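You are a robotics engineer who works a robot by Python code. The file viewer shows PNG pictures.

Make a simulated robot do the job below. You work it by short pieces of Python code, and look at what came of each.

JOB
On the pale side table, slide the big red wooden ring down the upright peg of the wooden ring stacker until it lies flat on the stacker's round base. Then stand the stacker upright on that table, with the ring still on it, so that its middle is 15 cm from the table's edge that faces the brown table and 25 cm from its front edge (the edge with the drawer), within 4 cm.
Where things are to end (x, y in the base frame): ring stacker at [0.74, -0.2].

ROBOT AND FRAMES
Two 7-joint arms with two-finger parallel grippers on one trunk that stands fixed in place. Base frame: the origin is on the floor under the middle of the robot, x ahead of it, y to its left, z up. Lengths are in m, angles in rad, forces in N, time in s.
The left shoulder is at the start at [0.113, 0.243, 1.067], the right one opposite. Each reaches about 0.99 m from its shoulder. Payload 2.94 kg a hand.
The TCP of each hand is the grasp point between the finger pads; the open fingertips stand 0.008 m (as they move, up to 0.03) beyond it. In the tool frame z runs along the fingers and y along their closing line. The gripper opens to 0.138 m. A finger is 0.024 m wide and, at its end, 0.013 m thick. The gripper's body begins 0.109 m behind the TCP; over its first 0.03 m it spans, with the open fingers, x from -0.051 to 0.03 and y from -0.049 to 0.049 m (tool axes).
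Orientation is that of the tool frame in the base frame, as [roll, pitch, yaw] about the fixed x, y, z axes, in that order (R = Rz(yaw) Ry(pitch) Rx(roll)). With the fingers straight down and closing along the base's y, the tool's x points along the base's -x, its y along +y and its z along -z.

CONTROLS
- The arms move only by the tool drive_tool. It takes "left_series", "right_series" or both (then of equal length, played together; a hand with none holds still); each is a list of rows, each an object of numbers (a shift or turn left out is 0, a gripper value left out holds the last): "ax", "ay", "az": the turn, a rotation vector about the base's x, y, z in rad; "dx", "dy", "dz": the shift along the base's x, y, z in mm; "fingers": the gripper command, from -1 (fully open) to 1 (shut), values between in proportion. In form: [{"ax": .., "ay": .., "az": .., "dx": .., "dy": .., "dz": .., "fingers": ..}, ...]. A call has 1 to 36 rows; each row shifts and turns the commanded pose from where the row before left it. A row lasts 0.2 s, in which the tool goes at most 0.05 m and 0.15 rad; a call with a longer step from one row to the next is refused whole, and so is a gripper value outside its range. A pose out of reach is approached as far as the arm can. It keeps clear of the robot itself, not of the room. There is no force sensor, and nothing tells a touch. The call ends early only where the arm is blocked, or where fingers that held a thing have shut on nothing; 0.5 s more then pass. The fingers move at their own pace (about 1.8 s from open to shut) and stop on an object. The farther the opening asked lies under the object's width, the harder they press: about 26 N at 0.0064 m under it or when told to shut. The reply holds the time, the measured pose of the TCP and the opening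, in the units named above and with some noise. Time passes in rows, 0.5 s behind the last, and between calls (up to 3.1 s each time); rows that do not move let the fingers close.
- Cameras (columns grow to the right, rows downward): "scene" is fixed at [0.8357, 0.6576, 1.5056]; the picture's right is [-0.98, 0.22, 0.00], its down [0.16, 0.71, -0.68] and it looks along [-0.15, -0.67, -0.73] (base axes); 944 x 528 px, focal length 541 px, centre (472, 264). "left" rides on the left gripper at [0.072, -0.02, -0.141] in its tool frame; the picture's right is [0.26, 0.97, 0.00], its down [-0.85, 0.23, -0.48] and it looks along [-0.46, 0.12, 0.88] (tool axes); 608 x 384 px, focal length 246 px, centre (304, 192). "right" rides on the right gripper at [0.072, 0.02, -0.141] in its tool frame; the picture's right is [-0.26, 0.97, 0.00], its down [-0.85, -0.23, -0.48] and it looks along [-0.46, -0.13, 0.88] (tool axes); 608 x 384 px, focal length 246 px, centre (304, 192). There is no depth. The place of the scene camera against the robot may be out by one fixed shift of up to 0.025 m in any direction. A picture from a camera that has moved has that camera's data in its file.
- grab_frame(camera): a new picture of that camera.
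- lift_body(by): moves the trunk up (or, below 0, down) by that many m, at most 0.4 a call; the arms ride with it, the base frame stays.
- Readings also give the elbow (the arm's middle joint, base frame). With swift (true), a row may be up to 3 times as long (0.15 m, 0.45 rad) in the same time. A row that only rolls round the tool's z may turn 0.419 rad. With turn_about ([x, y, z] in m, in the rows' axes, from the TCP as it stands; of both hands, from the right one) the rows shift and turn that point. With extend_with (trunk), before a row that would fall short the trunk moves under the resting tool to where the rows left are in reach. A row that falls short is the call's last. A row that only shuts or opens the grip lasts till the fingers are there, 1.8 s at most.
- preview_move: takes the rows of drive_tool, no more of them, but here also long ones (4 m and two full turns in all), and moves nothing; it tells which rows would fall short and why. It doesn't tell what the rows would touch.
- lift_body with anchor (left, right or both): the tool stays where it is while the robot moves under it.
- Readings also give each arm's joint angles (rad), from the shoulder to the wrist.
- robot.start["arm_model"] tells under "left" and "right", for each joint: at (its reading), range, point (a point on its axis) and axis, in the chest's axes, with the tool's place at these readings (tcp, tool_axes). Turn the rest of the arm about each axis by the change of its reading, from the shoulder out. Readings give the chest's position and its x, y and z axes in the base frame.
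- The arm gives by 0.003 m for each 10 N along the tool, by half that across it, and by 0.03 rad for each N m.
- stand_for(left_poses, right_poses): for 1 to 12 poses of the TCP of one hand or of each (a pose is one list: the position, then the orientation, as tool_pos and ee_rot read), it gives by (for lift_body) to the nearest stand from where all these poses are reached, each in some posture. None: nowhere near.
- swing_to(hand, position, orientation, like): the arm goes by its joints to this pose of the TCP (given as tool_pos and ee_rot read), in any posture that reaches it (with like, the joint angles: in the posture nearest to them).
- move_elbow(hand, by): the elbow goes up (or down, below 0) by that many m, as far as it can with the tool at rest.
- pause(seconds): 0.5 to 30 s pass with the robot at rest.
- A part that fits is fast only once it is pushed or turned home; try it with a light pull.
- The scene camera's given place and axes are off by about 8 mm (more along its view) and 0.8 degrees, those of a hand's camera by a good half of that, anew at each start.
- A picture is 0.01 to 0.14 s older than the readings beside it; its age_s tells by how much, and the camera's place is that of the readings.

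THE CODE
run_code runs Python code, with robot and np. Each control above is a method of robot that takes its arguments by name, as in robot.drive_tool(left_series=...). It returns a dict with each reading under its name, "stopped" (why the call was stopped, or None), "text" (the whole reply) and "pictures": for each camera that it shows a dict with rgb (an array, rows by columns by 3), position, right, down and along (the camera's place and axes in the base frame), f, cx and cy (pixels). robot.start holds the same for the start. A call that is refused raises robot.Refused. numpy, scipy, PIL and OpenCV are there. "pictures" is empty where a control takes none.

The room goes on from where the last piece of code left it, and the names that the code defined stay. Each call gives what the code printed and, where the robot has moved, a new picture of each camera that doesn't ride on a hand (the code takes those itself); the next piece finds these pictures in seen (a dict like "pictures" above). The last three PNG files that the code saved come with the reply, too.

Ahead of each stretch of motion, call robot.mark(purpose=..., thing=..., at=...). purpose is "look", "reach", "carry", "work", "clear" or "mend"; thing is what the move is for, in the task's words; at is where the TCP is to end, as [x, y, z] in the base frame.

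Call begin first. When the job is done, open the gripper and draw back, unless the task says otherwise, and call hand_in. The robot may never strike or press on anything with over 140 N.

Request:
begin()

```text
The code runs in /workdir/runs/start0.
clock: 0.0
left_tool_pos: [0.4849, 0.1571, 0.9678]
left_ee_rot: [3.141, 0.0, -3.141]
left_grip_width: 0.1383
left_joint angles: [1.532, 1.058, -0.785, 1.916, -1.388, 1.944, -1.911]
left_elbow: [0.4109, 0.4685, 1.093]
right_tool_pos: [0.6181, -0.3849, 1.0123]
right_ee_rot: [3.14, -0.001, 3.141]
right_grip_width: 0.1382
right_joint angles: [1.456, 1.339, -0.688, 1.745, 1.768, -2.011, 0.808]
right_elbow: [0.3378, -0.5418, 1.1174]
trunk travel left (down, up): [-0.226, 0.508]
chest position: [0.0684, 0.0002, 1.0551]
chest axes: [[0.982, -0.0002, -0.1889], [0.0002, 1.0, 0.0001], [0.1889, -0.0001, 0.982]]
at 0 s; pictures: scene
```

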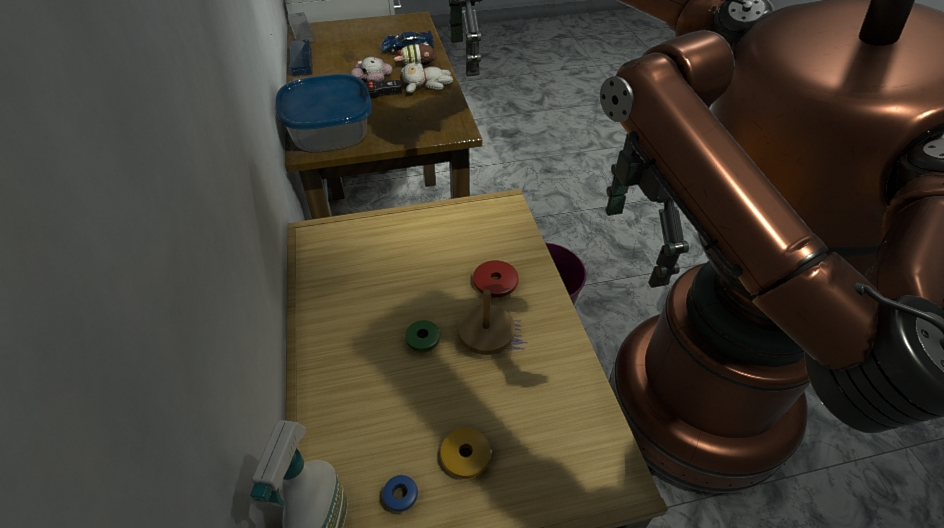

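```python
from PIL import Image
print(robot.start.keys())
print(robot.start['text'])
print(robot.start['arm_model'])
P={}
for c in ['scene','left','right']:
    r=robot.grab_frame(camera=c)
    p=r['pictures'][c]; P[c]=p
    print(c,{k:v for k,v in p.items() if k!='rgb'})
    im=Image.fromarray(p['rgb']); im=im.resize((im.width*2,im.height*2),Image.LANCZOS); im.save(c+'0.png')
```

```text
dict_keys(['stopped', 'text', 'clock', 'left_tool_pos', 'left_ee_rot', 'left_grip_width', 'left_joint angles', 'left_elbow', 'right_tool_pos', 'right_ee_rot', 'right_grip_width', 'right_joint angles', 'right_elbow', 'trunk travel left (down, up)', 'chest position', 'chest axes', 'pictures', 'arm_model'])
clock: 0.0
left_tool_pos: [0.4849, 0.1571, 0.9678]
left_ee_rot: [3.141, 0.0, -3.141]
left_grip_width: 0.1383
left_joint angles: [1.532, 1.058, -0.785, 1.916, -1.388, 1.944, -1.911]
left_elbow: [0.4109, 0.4685, 1.093]
right_tool_pos: [0.6181, -0.3849, 1.0123]
right_ee_rot: [3.14, -0.001, 3.141]
right_grip_width: 0.1382
right_joint angles: [1.456, 1.339, -0.688, 1.745, 1.768, -2.011, 0.808]
right_elbow: [0.3378, -0.5418, 1.1174]
trunk travel left (down, up): [-0.226, 0.508]
chest position: [0.0684, 0.0002, 1.0551]
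chest axes: [[0.982, -0.0002, -0.1889], [0.0002, 1.0, 0.0001], [0.1889, -0.0001, 0.982]]
{'left': {'at': [1.53257, 1.05749, -0.78487, 1.91567, -1.38736, 1.94377, -1.91131], 'range': [[-1.15192, 2.96706], [-0.40143, 2.56563], [-2.56563, 2.56563], [0.03491, 2.51327], [-2.86234, 2.86234], [-2.00713, 2.00713], [-3.00197, 3.00197]], 'point': [[0.0195, 0.1751, 0.0001], [0.0414, 0.2428, 0.0201], [0.1229, 0.3174, 0.04], [0.3294, 0.4696, 0.1024], [0.3827, 0.385, 0.1592], [0.3776, 0.1568, 0.2454], [0.388, 0.1568, 0.1914]], 'axis': [[0.0001, -0.9554, -0.2954], [0.0377, -0.2952, 0.9547], [-0.7259, -0.6646, -0.1768], [0.4592, -0.277, -0.844], [-0.2363, 0.8778, -0.4167], [0.9257, 0.3337, 0.178], [-0.1889, 0.0002, 0.982]], 'slides': [False, False, False, False, False, False, False], 'tcp': [0.4261, 0.1568, -0.0069], 'tool_axes': [[-0.982, 0.0002, -0.1889], [0.0002, 1.0, -0.0002], [0.1889, -0.0002, -0.982]]}, 'right': {'at': [1.45595, 1.33832, -0.68731, 1.74585, 1.76732, -2.00992, 0.80774], 'range': [[-1.15192, 2.96706], [-0.40143, 2.56563], [-2.56563, 2.56563], [0.03491, 2.51327], [-2.86234, 2.86234], [-2.00713, 2.00713], [-3.00197, 3.00197]], 'point': [[0.0195, -0.1748, 0.0001], [0.0412, -0.243, 0.0186], [0.0979, -0.3374, 0.041], [0.25, -0.5413, 0.1116], [0.3282, -0.4923, 0.1802], [0.5002, -0.3837, 0.315], [0.5106, -0.3837, 0.261]], 'axis': [[-0.0001, -0.9553, 0.2956], [-0.1141, -0.2937, -0.9491], [0.5042, -0.8403, 0.1994], [-0.5893, -0.166, 0.7907], [0.5338, 0.6546, 0.5353], [0.7098, -0.6909, 0.1371], [0.189, -0.0007, -0.982]], 'slides': [False, False, False, False, False, False, False], 'tcp': [0.5488, -0.3839, 0.0626], 'tool_axes': [[-0.982, -0.0003, -0.189], [-0.0001, 1.0, -0.0008], [0.189, -0.0007, -0.982]]}}
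scene {'position': array([0.8357, 0.6576, 1.5056]), 'right': array([-0.9756,  0.2197,  0.    ]), 'down': array([ 0.1602,  0.7113, -0.6844]), 'along': array([-0.1504, -0.6677, -0.7291]), 'f': 541.0, 'cx': 472.0, 'cy': 264.0, 'age_s': 0.095}
left {'position': array([0.4123, 0.136 , 1.1097]), 'right': array([-2.612e-01,  9.653e-01,  5.000e-04]), 'down': array([0.8485, 0.2294, 0.4769]), 'along': array([ 0.4603,  0.1249, -0.8789]), 'f': 245.5, 'cx': 304.0, 'cy': 192.0, 'age_s': 0.038}
right {'position': array([ 0.5464, -0.3636,  1.1547]), 'right': array([ 2.616e-01,  9.652e-01, -3.000e-04]), 'down': array([ 0.8486, -0.2299,  0.4765]), 'along': array([ 0.4598, -0.1249, -0.8792]), 'f': 245.5, 'cx': 304.0, 'cy': 192.0, 'age_s': 0.054}
at 0 s; pictures: scene0.png, left0.png, right0.png
```

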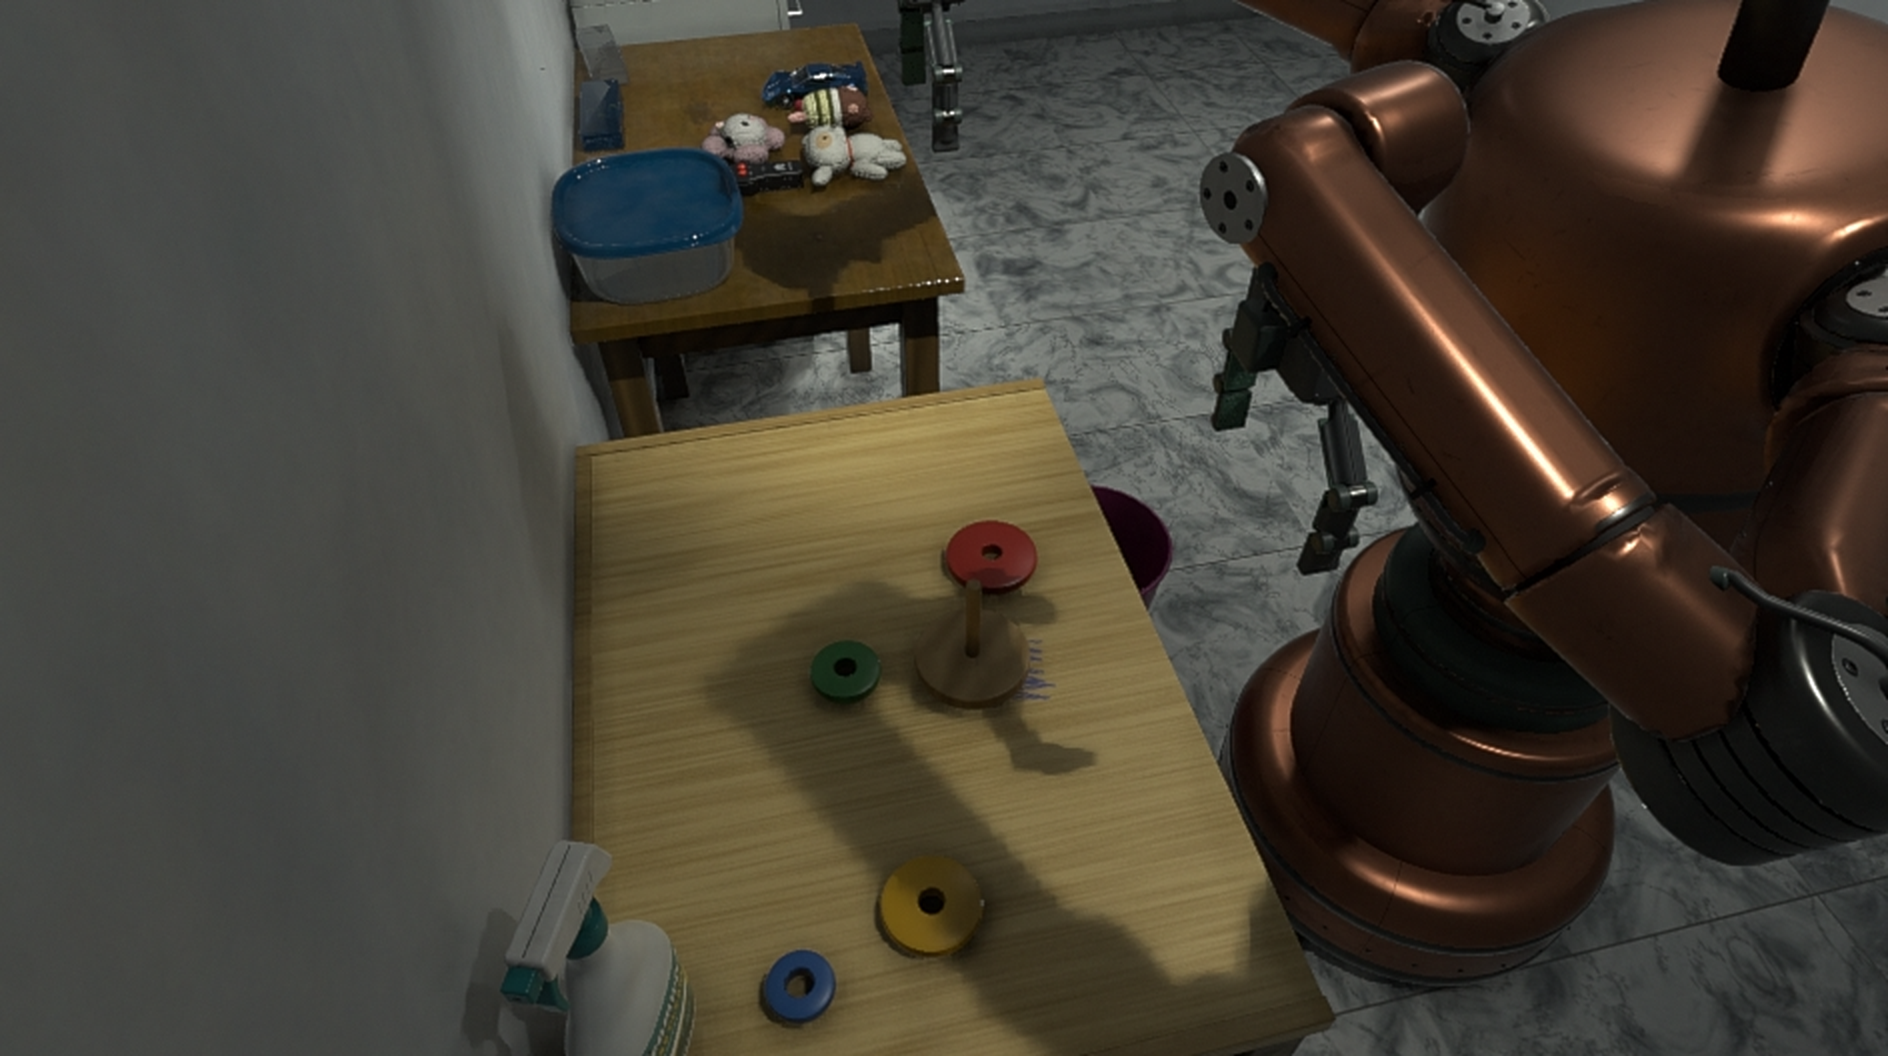

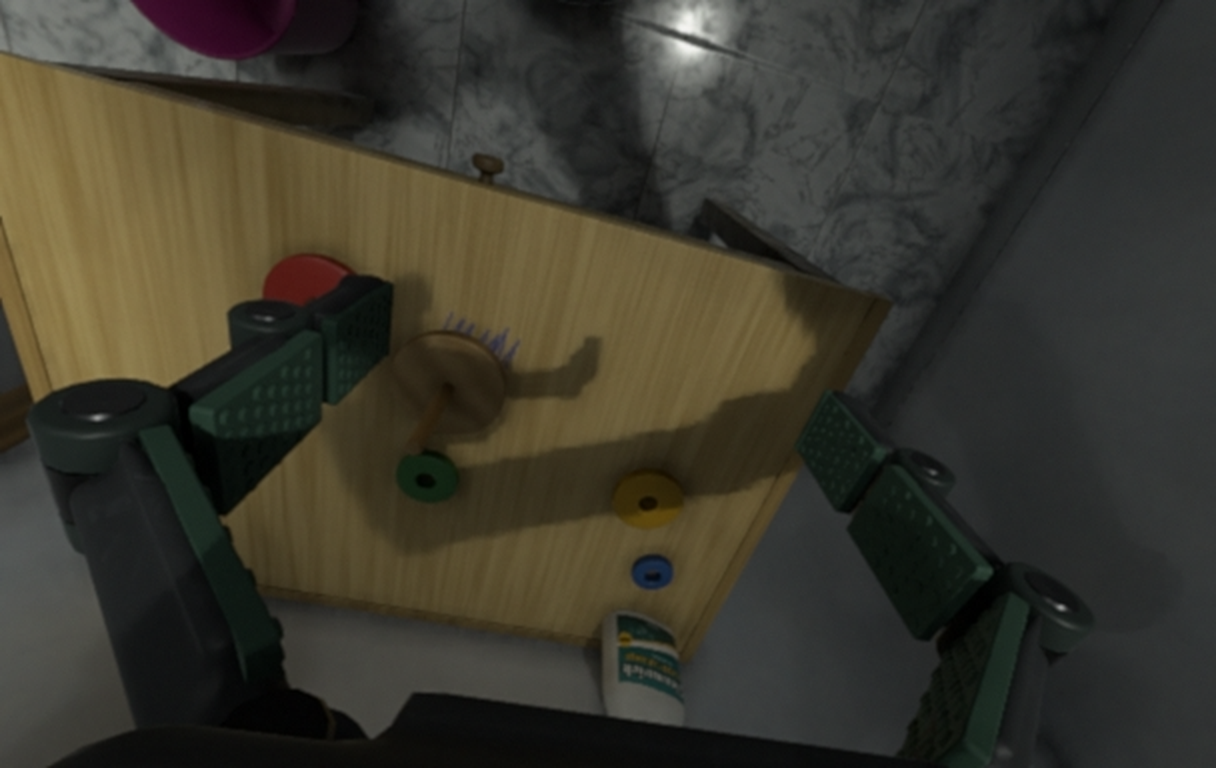

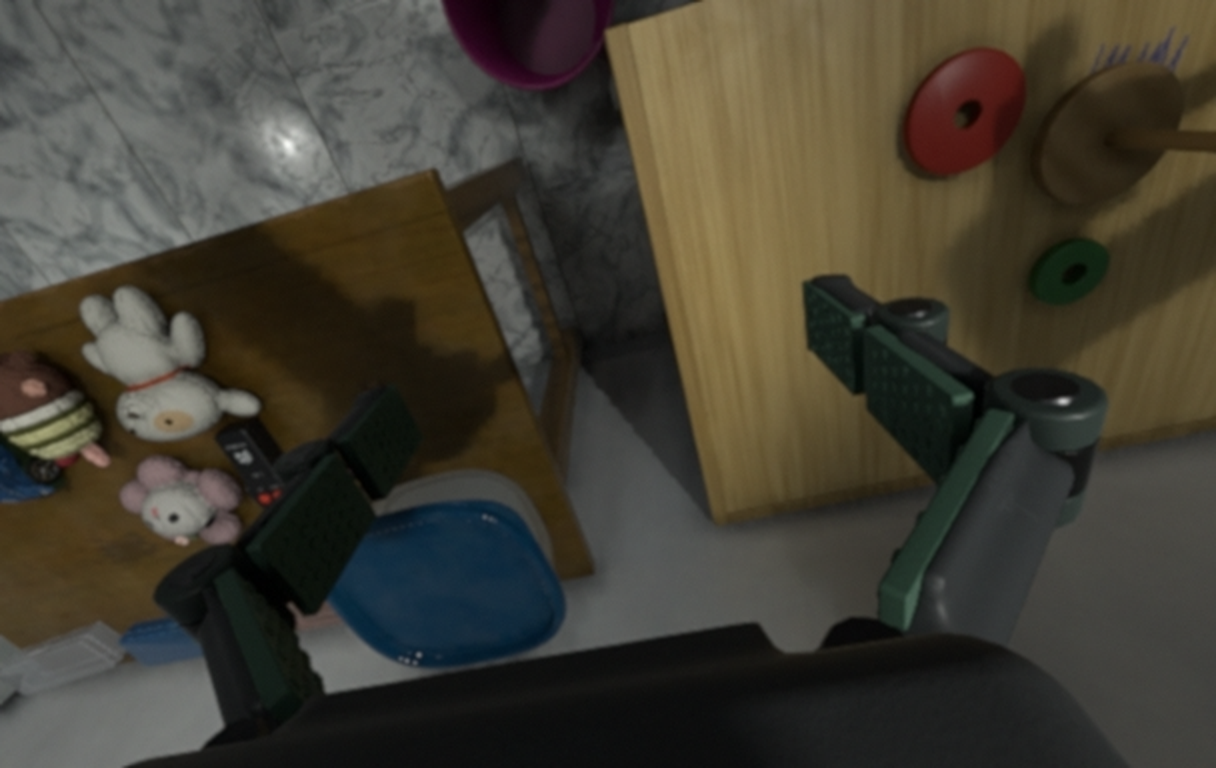

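```python
from PIL import ImageDraw
def avg(c,n=6):
    L=[robot.grab_frame(camera=c)['pictures'][c] for i in range(n)]
    p=dict(L[-1]); p['rgb']=np.mean([l['rgb'].astype(float) for l in L],0).round().astype(np.uint8)
    for k in ['position','right','down','along']: p[k]=np.mean([l[k] for l in L],0)
    return p
def crop(p,box,s,name,gain=1.0,step=10,pts=None):
    a=np.clip(p['rgb'].astype(float)*gain,0,255).astype(np.uint8)
    im=Image.fromarray(a).crop(box); im=im.resize((im.width*s,im.height*s),Image.BICUBIC)
    d=ImageDraw.Draw(im)
    for u in range((box[0]//step+1)*step,box[2],step):
        d.line([((u-box[0])*s,0),((u-box[0])*s,8)],fill=(0,255,255)); d.text(((u-box[0])*s+2,8),str(u),fill=(0,255,255))
    for v in range((box[1]//step+1)*step,box[3],step):
        d.line([(0,(v-box[1])*s),(8,(v-box[1])*s)],fill=(0,255,255)); d.text((10,(v-box[1])*s-4),str(v),fill=(0,255,255))
    if pts is not None:
        for (u,v) in pts:
            x=(u-box[0])*s;y=(v-box[1])*s
            d.ellipse([x-1,y-1,x+1,y+1],fill=(0,255,0))
    im.save(name)
for c in P: P[c]=avg(c)
crop(P['scene'],(395,245,545,365),8,'a.png',1.4)
crop(P['left'],(115,110,275,260),7,'b.png',1.8)
crop(P['right'],(440,10,608,160),7,'c.png',1.8)
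for c in P: print(c,{k:v for k,v in P[c].items() if k!='rgb'})
```

```text
scene {'position': array([0.8357, 0.6576, 1.5056]), 'right': array([-0.9756,  0.2197,  0.    ]), 'down': array([ 0.1602,  0.7113, -0.6844]), 'along': array([-0.1504, -0.6677, -0.7291]), 'f': 541.0, 'cx': 472.0, 'cy': 264.0, 'age_s': 0.095}
left {'position': array([0.4123, 0.136 , 1.1097]), 'right': array([-2.612e-01,  9.653e-01,  5.000e-04]), 'down': array([0.8485, 0.2294, 0.4769]), 'along': array([ 0.4603,  0.1249, -0.8789]), 'f': 245.5, 'cx': 304.0, 'cy': 192.0, 'age_s': 0.038}
right {'position': array([ 0.5464, -0.3636,  1.1547]), 'right': array([ 2.616e-01,  9.652e-01, -3.000e-04]), 'down': array([ 0.8486, -0.2299,  0.4765]), 'along': array([ 0.4598, -0.1249, -0.8792]), 'f': 245.5, 'cx': 304.0, 'cy': 192.0, 'age_s': 0.054}
at 0 s; pictures: a.png, b.png, c.png
```

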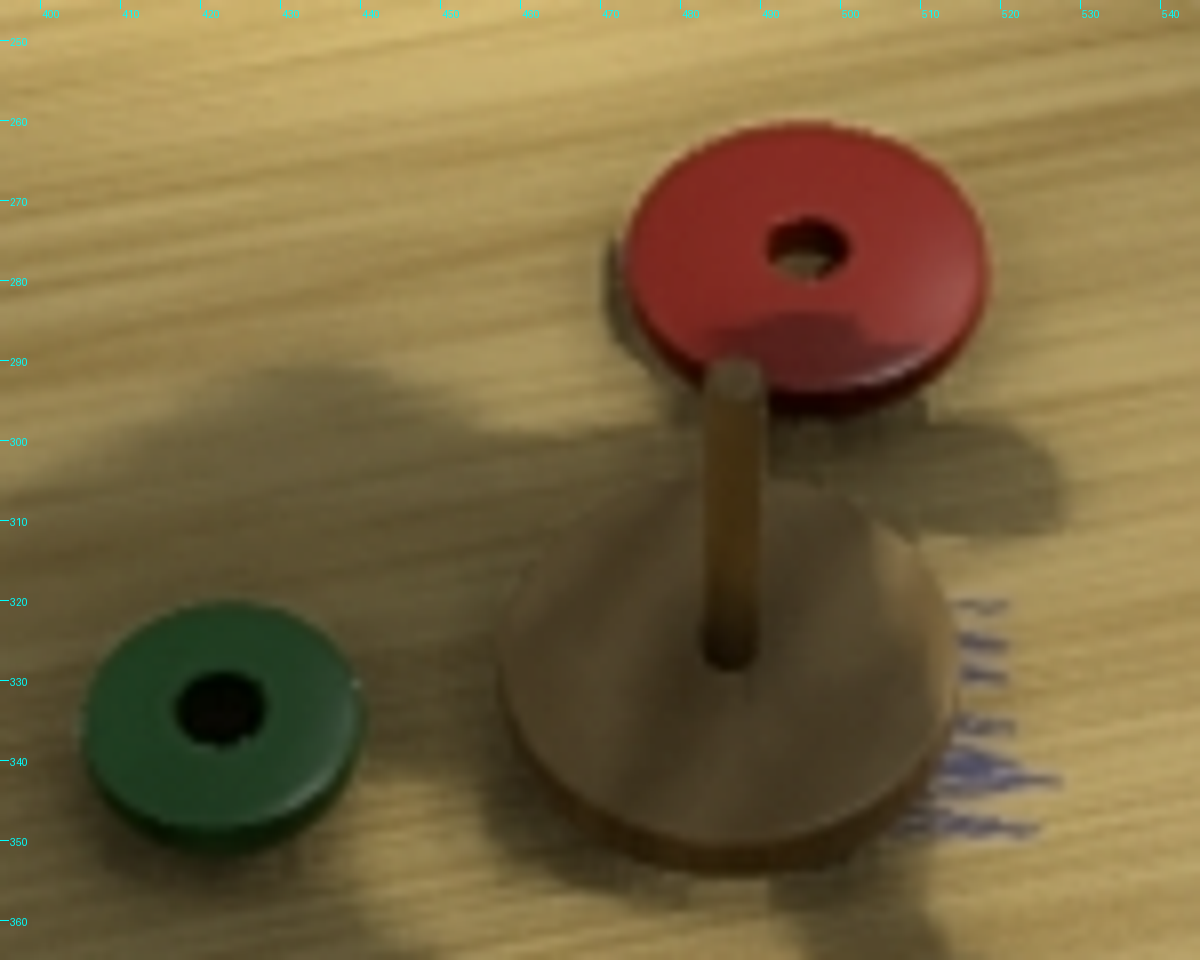

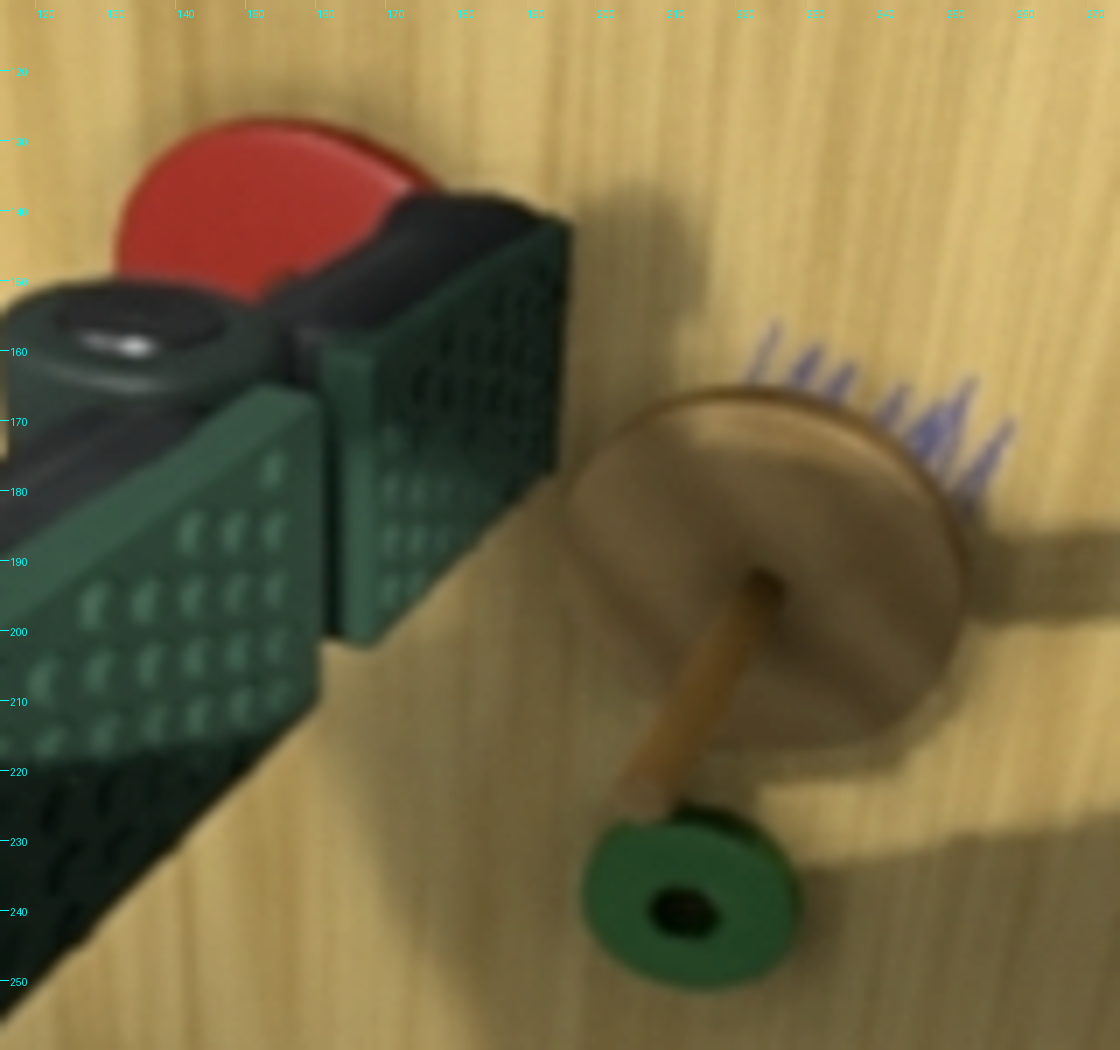

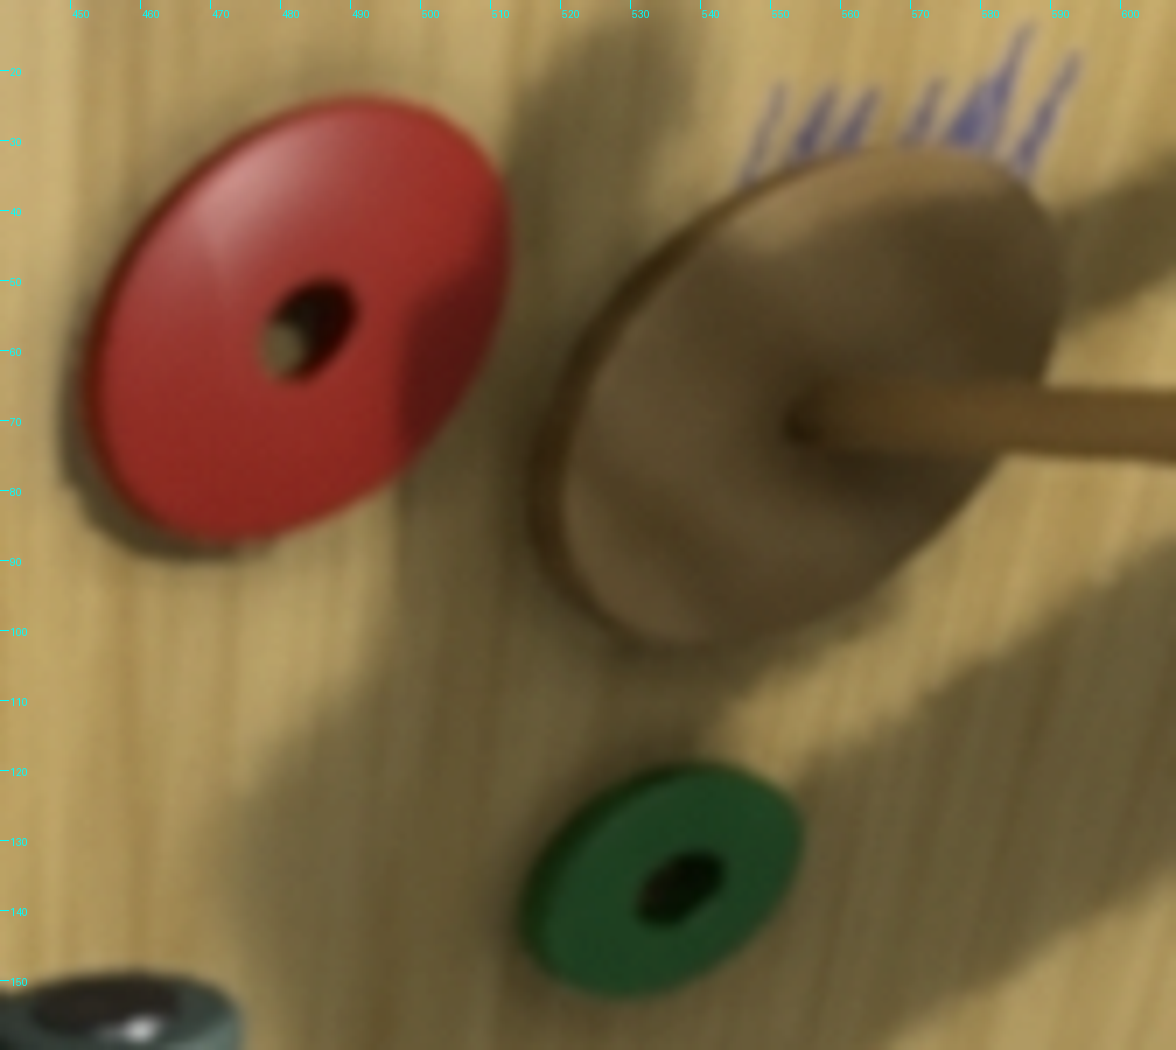

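```python
def ray(p,u,v):
    d=p['along']+p['right']*(u-p['cx'])/p['f']+p['down']*(v-p['cy'])/p['f']
    return np.array(p['position']),d/np.linalg.norm(d)
def proj(p,X):
    d=np.asarray(X)-p['position']; z=d@p['along']
    return np.stack([p['cx']+p['f']*(d@p['right'])/z,p['cy']+p['f']*(d@p['down'])/z],-1)
def tri(obs):
    A=np.zeros((3,3));b=np.zeros(3)
    for p,(u,v) in obs:
        o,d=ray(p,u,v);M=np.eye(3)-np.outer(d,d);A+=M;b+=M@o
    X=np.linalg.solve(A,b)
    return X,[np.round(proj(p,X)-uv,1) for p,uv in obs]
def onz(p,u,v,z):
    o,d=ray(p,u,v);return o+d*(z-o[2])/d[2]
S=lambda x,y:(395+x/8,245+y/8)
Lf=lambda x,y:(115+x/7,110+y/7)
Rt=lambda x,y:(440+x/7,10+y/7)
pts={
'green':dict(scene=S(221,708),left=Lf(684,912),right=Rt(680,888)),
'red':dict(scene=S(807,247),right=Rt(308,330)),
'pegbase':dict(scene=S(730,648),left=Lf(762,590),right=Rt(815,415)),
'pegtop':dict(scene=S(736,380),left=Lf(643,797)),
'scrib1':dict(scene=S(1062,779),left=Lf(974,376),right=Rt(1030,24)),
'scrib2':dict(scene=S(1040,830),left=Lf(1013,421),right=Rt(1078,52)),
'scrib0':dict(scene=S(1010,603),left=Lf(776,323),right=Rt(781,84)),
'yellow':dict(scene=(465.5,450.5),left=(324,251.5)),
'blue':dict(scene=(399.5,491),left=(326.5,287.5)),
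'cFR':dict(scene=(521.5,189.5),right=(303,16)),
'cBR':dict(scene=(288,224),right=(358,262)),
'cFL':dict(scene=(667,510),left=(446,151.5)),
'brown':dict(scene=(481,140),right=(217,86)),
}
np.set_printoptions(precision=4,suppress=True)
for k,o in pts.items():
    print(k,*tri([(P[c],uv) for c,uv in o.items()]))
    if len(o)==3: print('   LR',*tri([(P[c],o[c]) for c in ['left','right']]))
```

```text
green [0.7975 0.0426 0.6801] [array([-2.6, -5. ]), array([ 5. , -2.8]), array([0.1, 0.9])]
   LR [0.7931 0.035  0.6917] [array([-0. , -1.7]), array([1.3, 1.5])]
red [ 0.6239 -0.0629  0.6713] [array([-0.5, -0. ]), array([ 0.3, -0.8])]
pegbase [0.6768 0.0529 0.6799] [array([-2.6, -4.4]), array([ 5.1, -2.1]), array([-0.6,  0.8])]
   LR [0.6749 0.0456 0.6909] [array([-0.1, -1.1]), array([0.7, 1. ])]
pegtop [0.6776 0.0526 0.7781] [array([-3. , -4.7]), array([ 5.8, -2.7])]
scrib1 [0.6057 0.0974 0.6633] [array([-2.1, -3.7]), array([ 4.5, -1.4]), array([-1.7,  1.4])]
   LR [0.6044 0.0901 0.6743] [array([-0.1, -0.8]), array([0.4, 0.9])]
scrib2 [0.6152 0.1101 0.6634] [array([-2.3, -3.7]), array([ 4.5, -1.9]), array([-1.4,  1.7])]
   LR [0.6138 0.1025 0.6745] [array([-0.1, -1.2]), array([0.7, 1.3])]
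scrib0 [0.6032 0.0438 0.6639] [array([-2.3, -4.1]), array([ 5.2, -1.8]), array([-1.2,  1.4])]
   LR [0.6022 0.0368 0.6755] [array([-0.1, -1.1]), array([0.5, 1.1])]
yellow [0.7689 0.287  0.6796] [array([-3.7, -3.4]), array([ 2.9, -1.7])]
blue [0.8788 0.3276 0.6812] [array([-3.6, -3.7]), array([ 2.6, -1.5])]
cFR [ 0.4835 -0.3485  0.649 ] [array([-0.4,  0. ]), array([-0. , -0.7])]
cBR [ 1.0526 -0.347   0.653 ] [array([-1.7, -1.4]), array([ 0.3, -1.8])]
cFL [0.4895 0.4409 0.6603] [array([-2. , -0.5]), array([ 1.5, -0.8])]
brown [ 0.5463 -0.5208  0.6904] [array([-0.1, -0. ]), array([-0. , -0.2])]
at 0 s; pictures: none, as the robot has not moved
```

```python
crop(P['scene'],(590,170,710,300),8,'a.png',2.0)
crop(P['left'],(380,130,520,270),7,'b.png',2.5)
crop(P['right'],(385,120,495,230),9,'c.png',2.0)
```

```text
at 0 s; pictures: a.png, b.png, c.png
```

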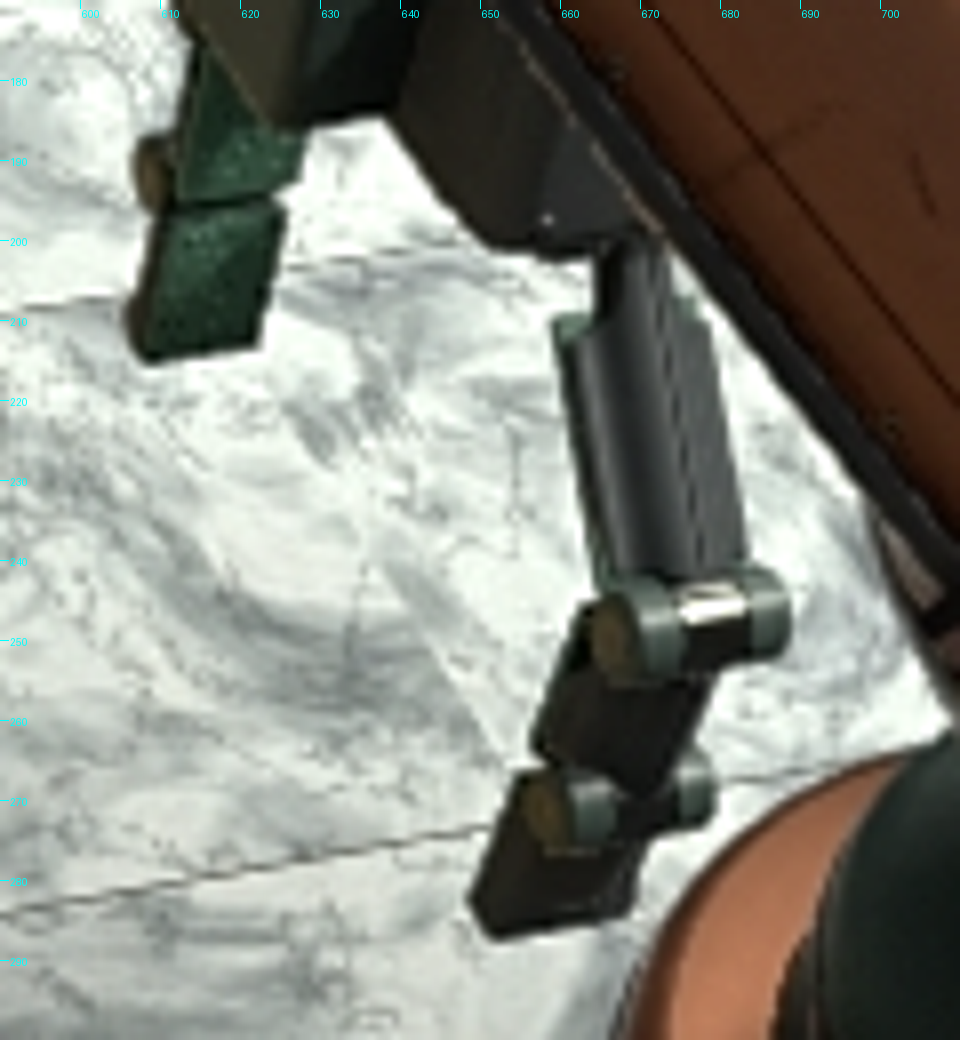

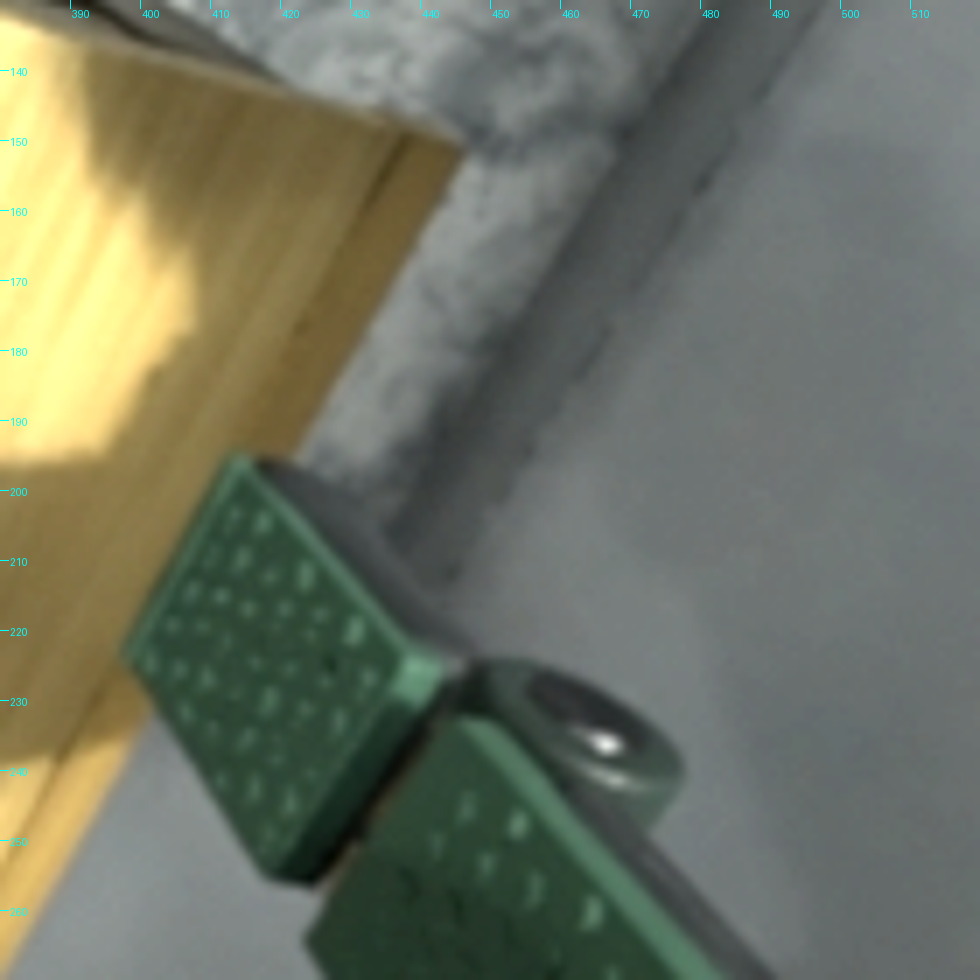

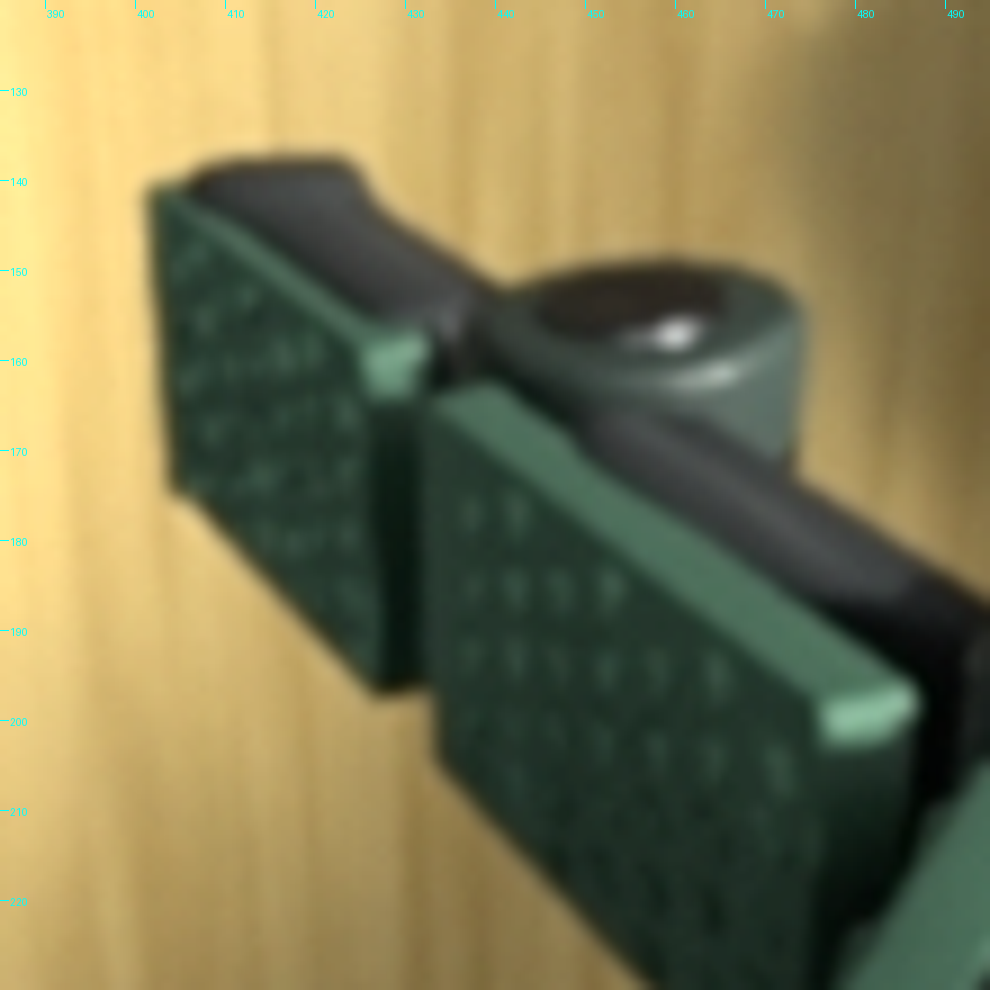

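```python
crop(P['scene'],(420,0,540,100),9,'a.png',2.0)
crop(P['right'],(130,170,240,280),9,'b.png',3.5)
crop(P['right'],(200,0,400,280),4,'c.png',2.0)
```

```text
at 0 s; pictures: a.png, b.png, c.png
```

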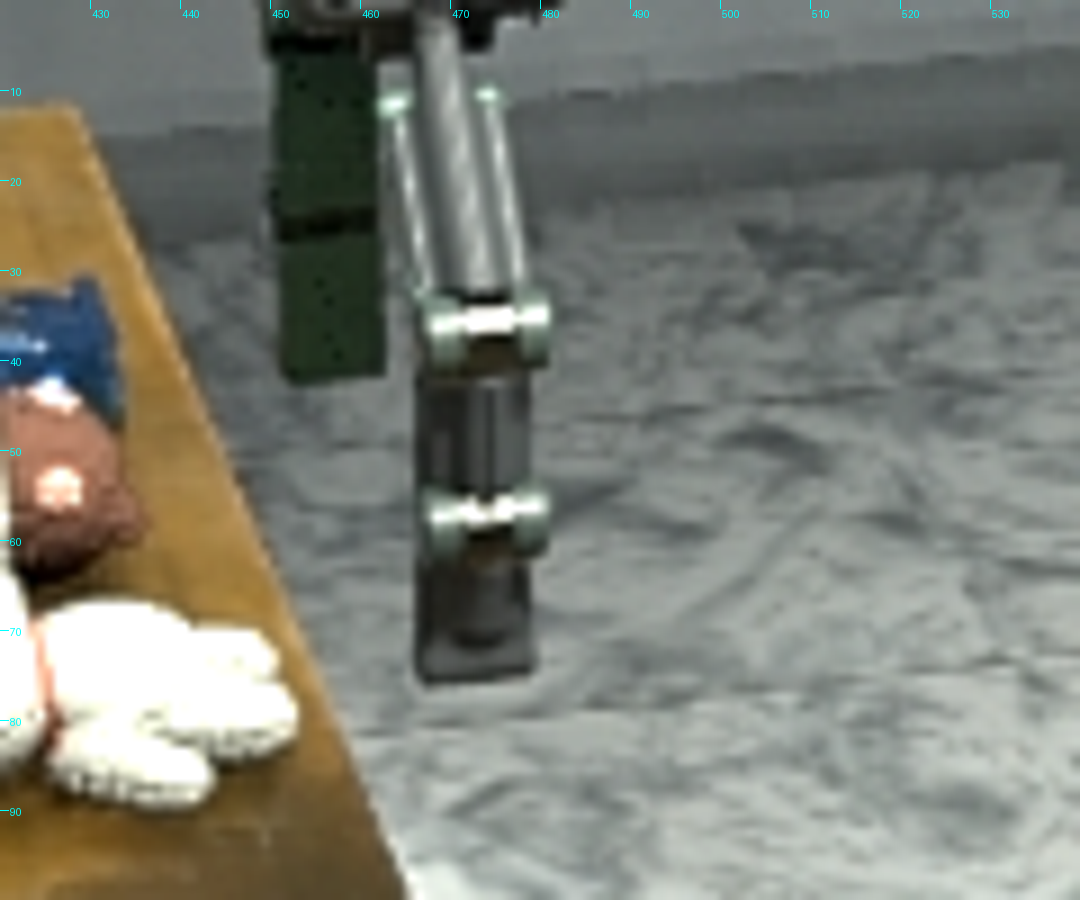

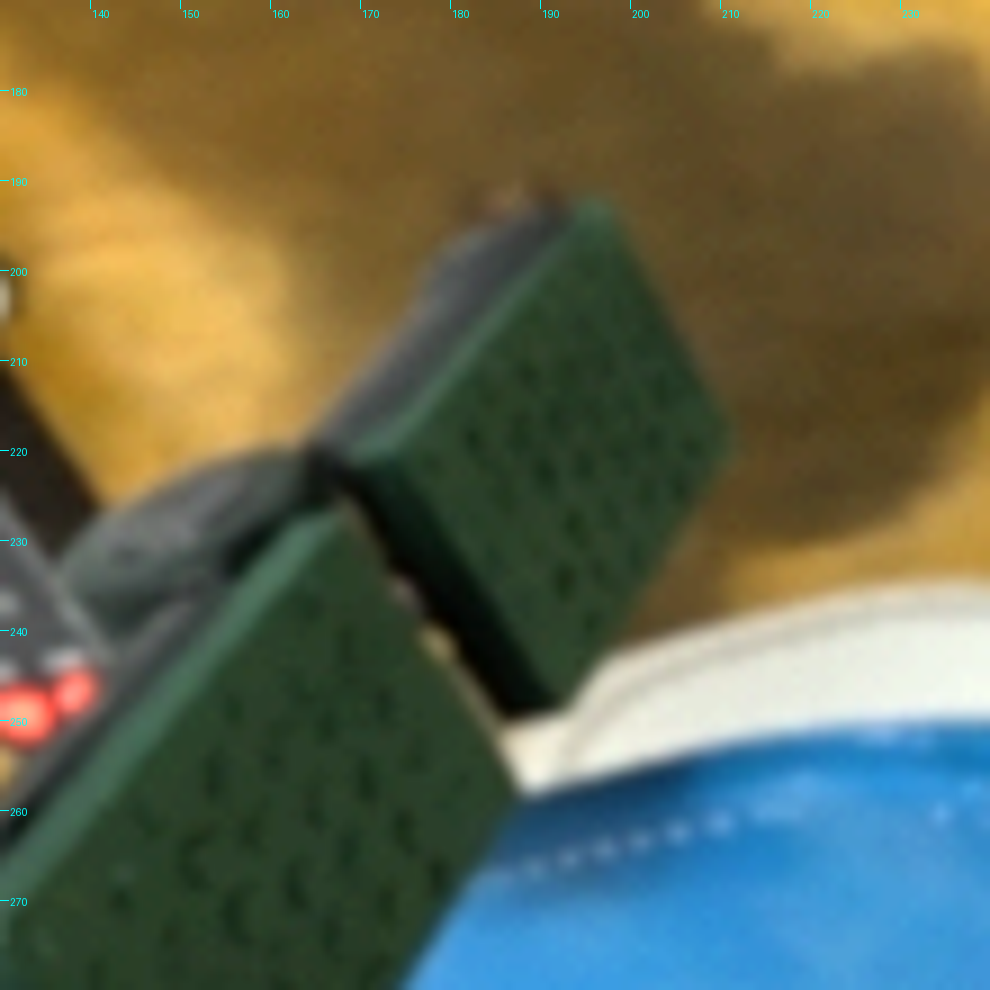

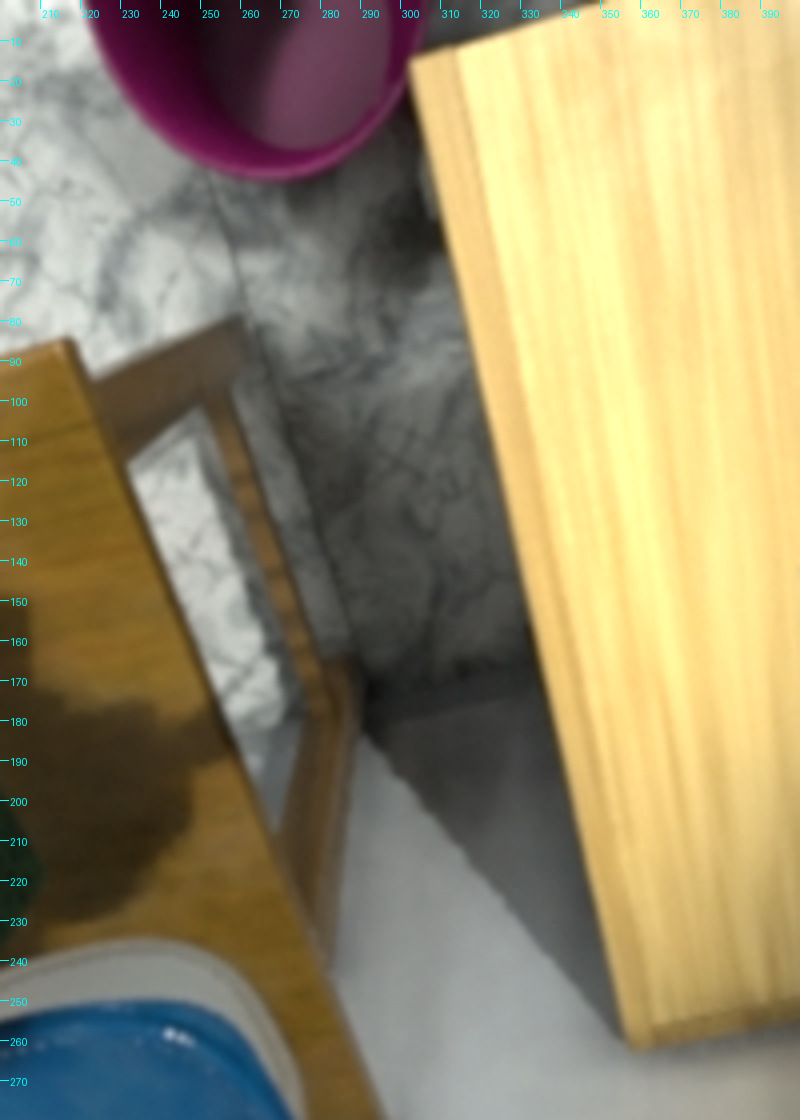

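```python
from scipy.spatial.transform import Rotation as Rot
from scipy.optimize import least_squares
def pose(r,h): return np.array(r[h+'_tool_pos']),Rot.from_euler('xyz',r[h+'_ee_rot']).as_matrix()
T0={h:pose(robot.start,h) for h in ['left','right']}
for c in P: P[c]['cam']=c
def corr(p,x):
    B=np.stack([p['right'],p['down'],p['along']],1)
    U,_,Vt=np.linalg.svd(B);B=U@Vt
    q=dict(p);q['position']=p['position']+B@x[:3]
    B2=B@Rot.from_rotvec(x[3:6]).as_matrix()
    q['right'],q['down'],q['along']=B2.T
    return q
tips=[('left','left',1,-1,(196.7,142)),('left','left',-1,-1,(194.6,177.6)),('left','left',1,1,(412.6,195)),('left','left',-1,1,(397.3,223.5)),
('right','right',1,1,(401.3,140.9)),('right','right',-1,1,(403.9,174.7)),('right','right',1,-1,(197.8,192.2)),('right','right',-1,-1,(212,218.9)),
('scene','left',-1,-1,(608.1,215.6)),('scene','left',1,-1,(622.5,213.4)),('scene','right',-1,-1,(451.7,42.8)),('scene','right',1,-1,(462.8,41.6))]
for c,h,sx,sy,uv in tips:
    X=T0[h][0]+T0[h][1]@np.array([sx*.012,sy*.069,.008]);print(c,h,uv,proj(P[c],X))
pts['cFR']['right']=(302.5,15.5);pts['cBR']['right']=(357.5,262.5);pts['cFL']['left']=(446.5,151.5)
crop(P['scene'],(630,470,690,528),12,'a.png',2.0)
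crop(P['scene'],(490,170,550,220),12,'b.png',1.5)
crop(P['scene'],(370,415,510,520),7,'c.png',1.5)
```

```text
left left (196.7, 142) [204.7311 142.4221]
left left (194.6, 177.6) [202.0678 176.0946]
left left (412.6, 195) [406.1408 192.8406]
left left (397.3, 223.5) [391.4936 220.2798]
right right (401.3, 140.9) [402.6451 141.0416]
right right (403.9, 174.7) [405.3603 174.8113]
right right (197.8, 192.2) [201.3788 191.5162]
right right (212, 218.9) [216.0579 218.9949]
scene left (608.1, 215.6) [606.0002 208.0368]
scene left (622.5, 213.4) [620.6265 205.7757]
scene right (451.7, 42.8) [451.3018  35.7632]
scene right (462.8, 41.6) [462.458   34.6551]
at 0 s; pictures: a.png, b.png, c.png
```

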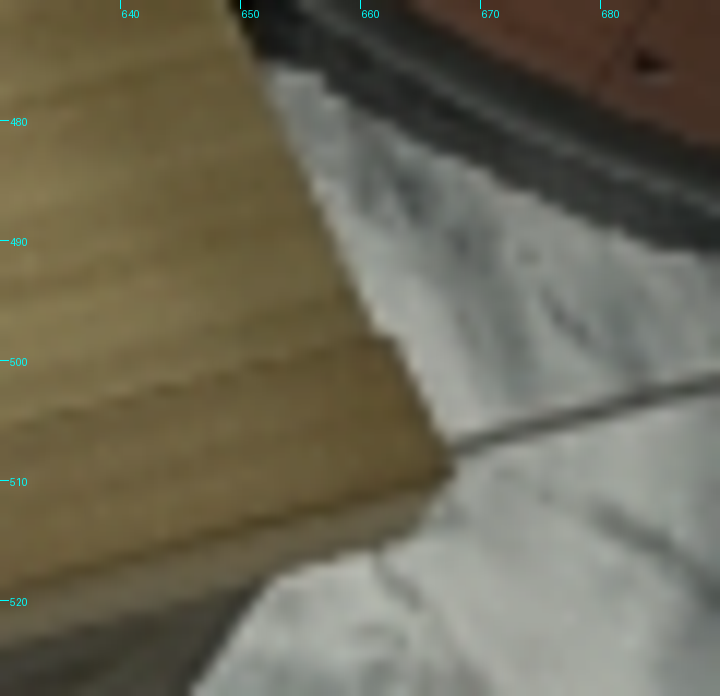

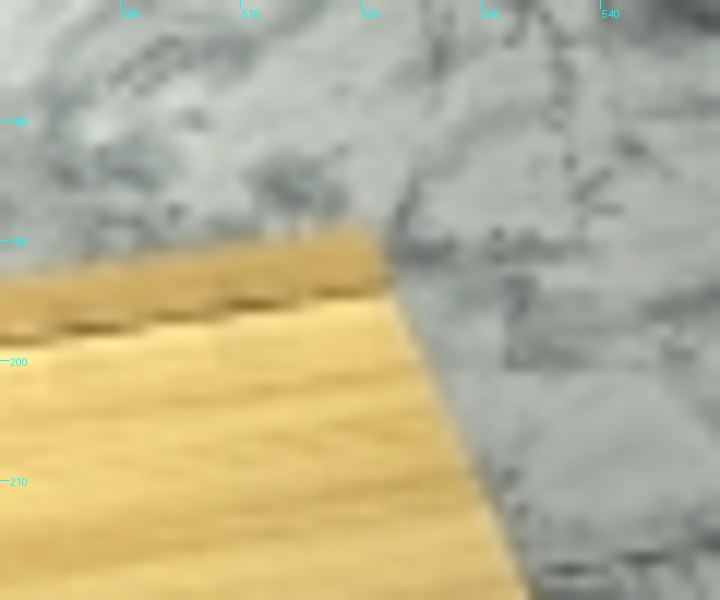

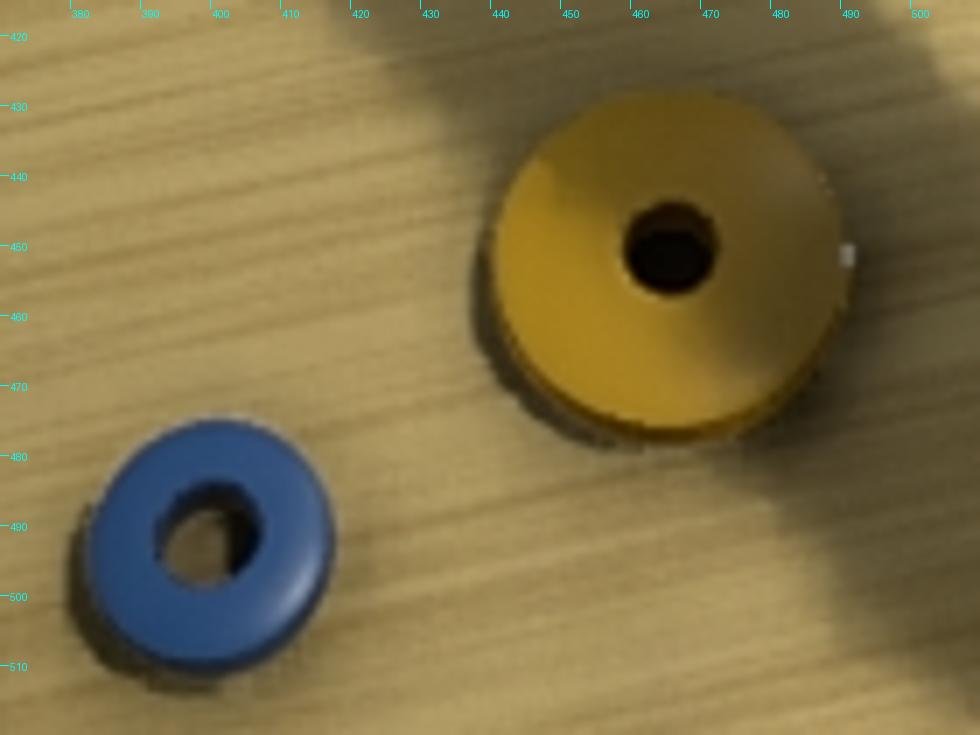

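```python
pts['cFL']['scene']=(668,509.3);pts['cFR']['scene']=(521.3,188.5);pts['yellow']['scene']=(465.8,450.3);pts['blue']['scene']=(399.8,491.3)
names=list(pts); cams=['scene','left','right']
X0=np.array([tri([(P[c],uv) for c,uv in pts[k].items()])[0] for k in names])
def BA(sf=0.01):
    def unpack(x):
        C={c:x[7*i:7*i+7] for i,c in enumerate(cams)}
        return C,x[21:24],x[24],x[25:].reshape(-1,3)
    def res(x):
        C,tp,zt,X=unpack(x);r=[]
        Q={}
        for c in cams:
            Q[c]=corr(P[c],C[c]);Q[c]['f']=P[c]['f']*(1+C[c][6])
            r+=list(C[c]/(np.array([.014,.014,.018,.009,.009,.009,sf]) if c=='scene' else np.array([.003,.003,.006,.005,.005,.005,sf])))
        r+=list((tp-[.012,.069,.008])/[.0005,.0007,.001])
        for c,h,sx,sy,uv in tips:
            r+=list((proj(Q[c],T0[h][0]+T0[h][1]@(tp*[sx,sy,1]))-uv)/0.8)
        for k,Xk in zip(names,X):
            for c,uv in pts[k].items(): r+=list((proj(Q[c],Xk)-uv)/(0.5 if k not in('cBR','brown','blue') else 1.2))
            if k.startswith('scrib'): r.append((Xk[2]-zt)/.0005)
            if k[0]=='c': r.append((Xk[2]-zt-.003)/.002)
        return np.array(r)
    x0=np.r_[np.zeros(21),.012,.069,.008,.665,X0.ravel()]
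    s=least_squares(res,x0,x_scale=0.01);C,tp,zt,X=unpack(s.x)
    cov=np.linalg.inv(s.jac.T@s.jac)
    print('cost',s.cost,len(s.fun)-len(x0),C,tp,zt,np.sqrt(cov[24,24]))
    for k,Xk in zip(names,X):print(k,Xk)
    return C,dict(zip(names,X)),zt
C,XX,zt=BA(0.015)
C,XX,zt=BA(0.0005)
```

```text
cost 6.664960107774339 52 {'scene': array([ 0.0008, -0.0081,  0.0046,  0.0071, -0.0037,  0.0057,  0.0016]), 'left': array([-0.0003, -0.0007,  0.0094,  0.0039,  0.0026,  0.0042, -0.0003]), 'right': array([ 0.0017, -0.0006,  0.0005, -0.0037,  0.0007,  0.    ,  0.0011])} [0.0118 0.0695 0.0077] 0.6710991620819919 0.0024867690031024556
green [0.7944 0.0382 0.6861]
red [ 0.6246 -0.0714  0.686 ]
pegbase [0.6753 0.0486 0.6866]
pegtop [0.6747 0.0492 0.7839]
scrib1 [0.6051 0.0926 0.6711]
scrib2 [0.6143 0.105  0.6711]
scrib0 [0.6028 0.04   0.6712]
yellow [0.7644 0.2779 0.6854]
blue [0.8744 0.3179 0.684 ]
cFR [ 0.4889 -0.3485  0.6737]
cBR [ 1.0449 -0.3485  0.6732]
cFL [0.4903 0.4283 0.6728]
brown [ 0.5494 -0.5104  0.717 ]
cost 6.68447737326537 52 {'scene': array([ 0.0009, -0.0082,  0.0062,  0.007 , -0.0038,  0.0056,  0.    ]), 'left': array([-0.0003, -0.0007,  0.0093,  0.0039,  0.0027,  0.0042, -0.    ]), 'right': array([ 0.0018, -0.0006,  0.0007, -0.0037,  0.0006,  0.0001,  0.    ])} [0.0118 0.0695 0.0077] 0.6711639199802509 0.002410401296596204
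green [0.7943 0.0383 0.6862]
red [ 0.6246 -0.0713  0.686 ]
pegbase [0.6753 0.0487 0.6867]
pegtop [0.6746 0.0492 0.7839]
scrib1 [0.6051 0.0926 0.6712]
scrib2 [0.6143 0.105  0.6712]
scrib0 [0.6028 0.04   0.6712]
yellow [0.7643 0.2779 0.6855]
blue [0.8742 0.3178 0.6841]
cFR [ 0.4888 -0.3485  0.6738]
cBR [ 1.045  -0.3484  0.6733]
cFL [0.4903 0.4282 0.6729]
brown [ 0.5493 -0.5105  0.7171]
at 0 s; pictures: none, as the robot has not moved
```

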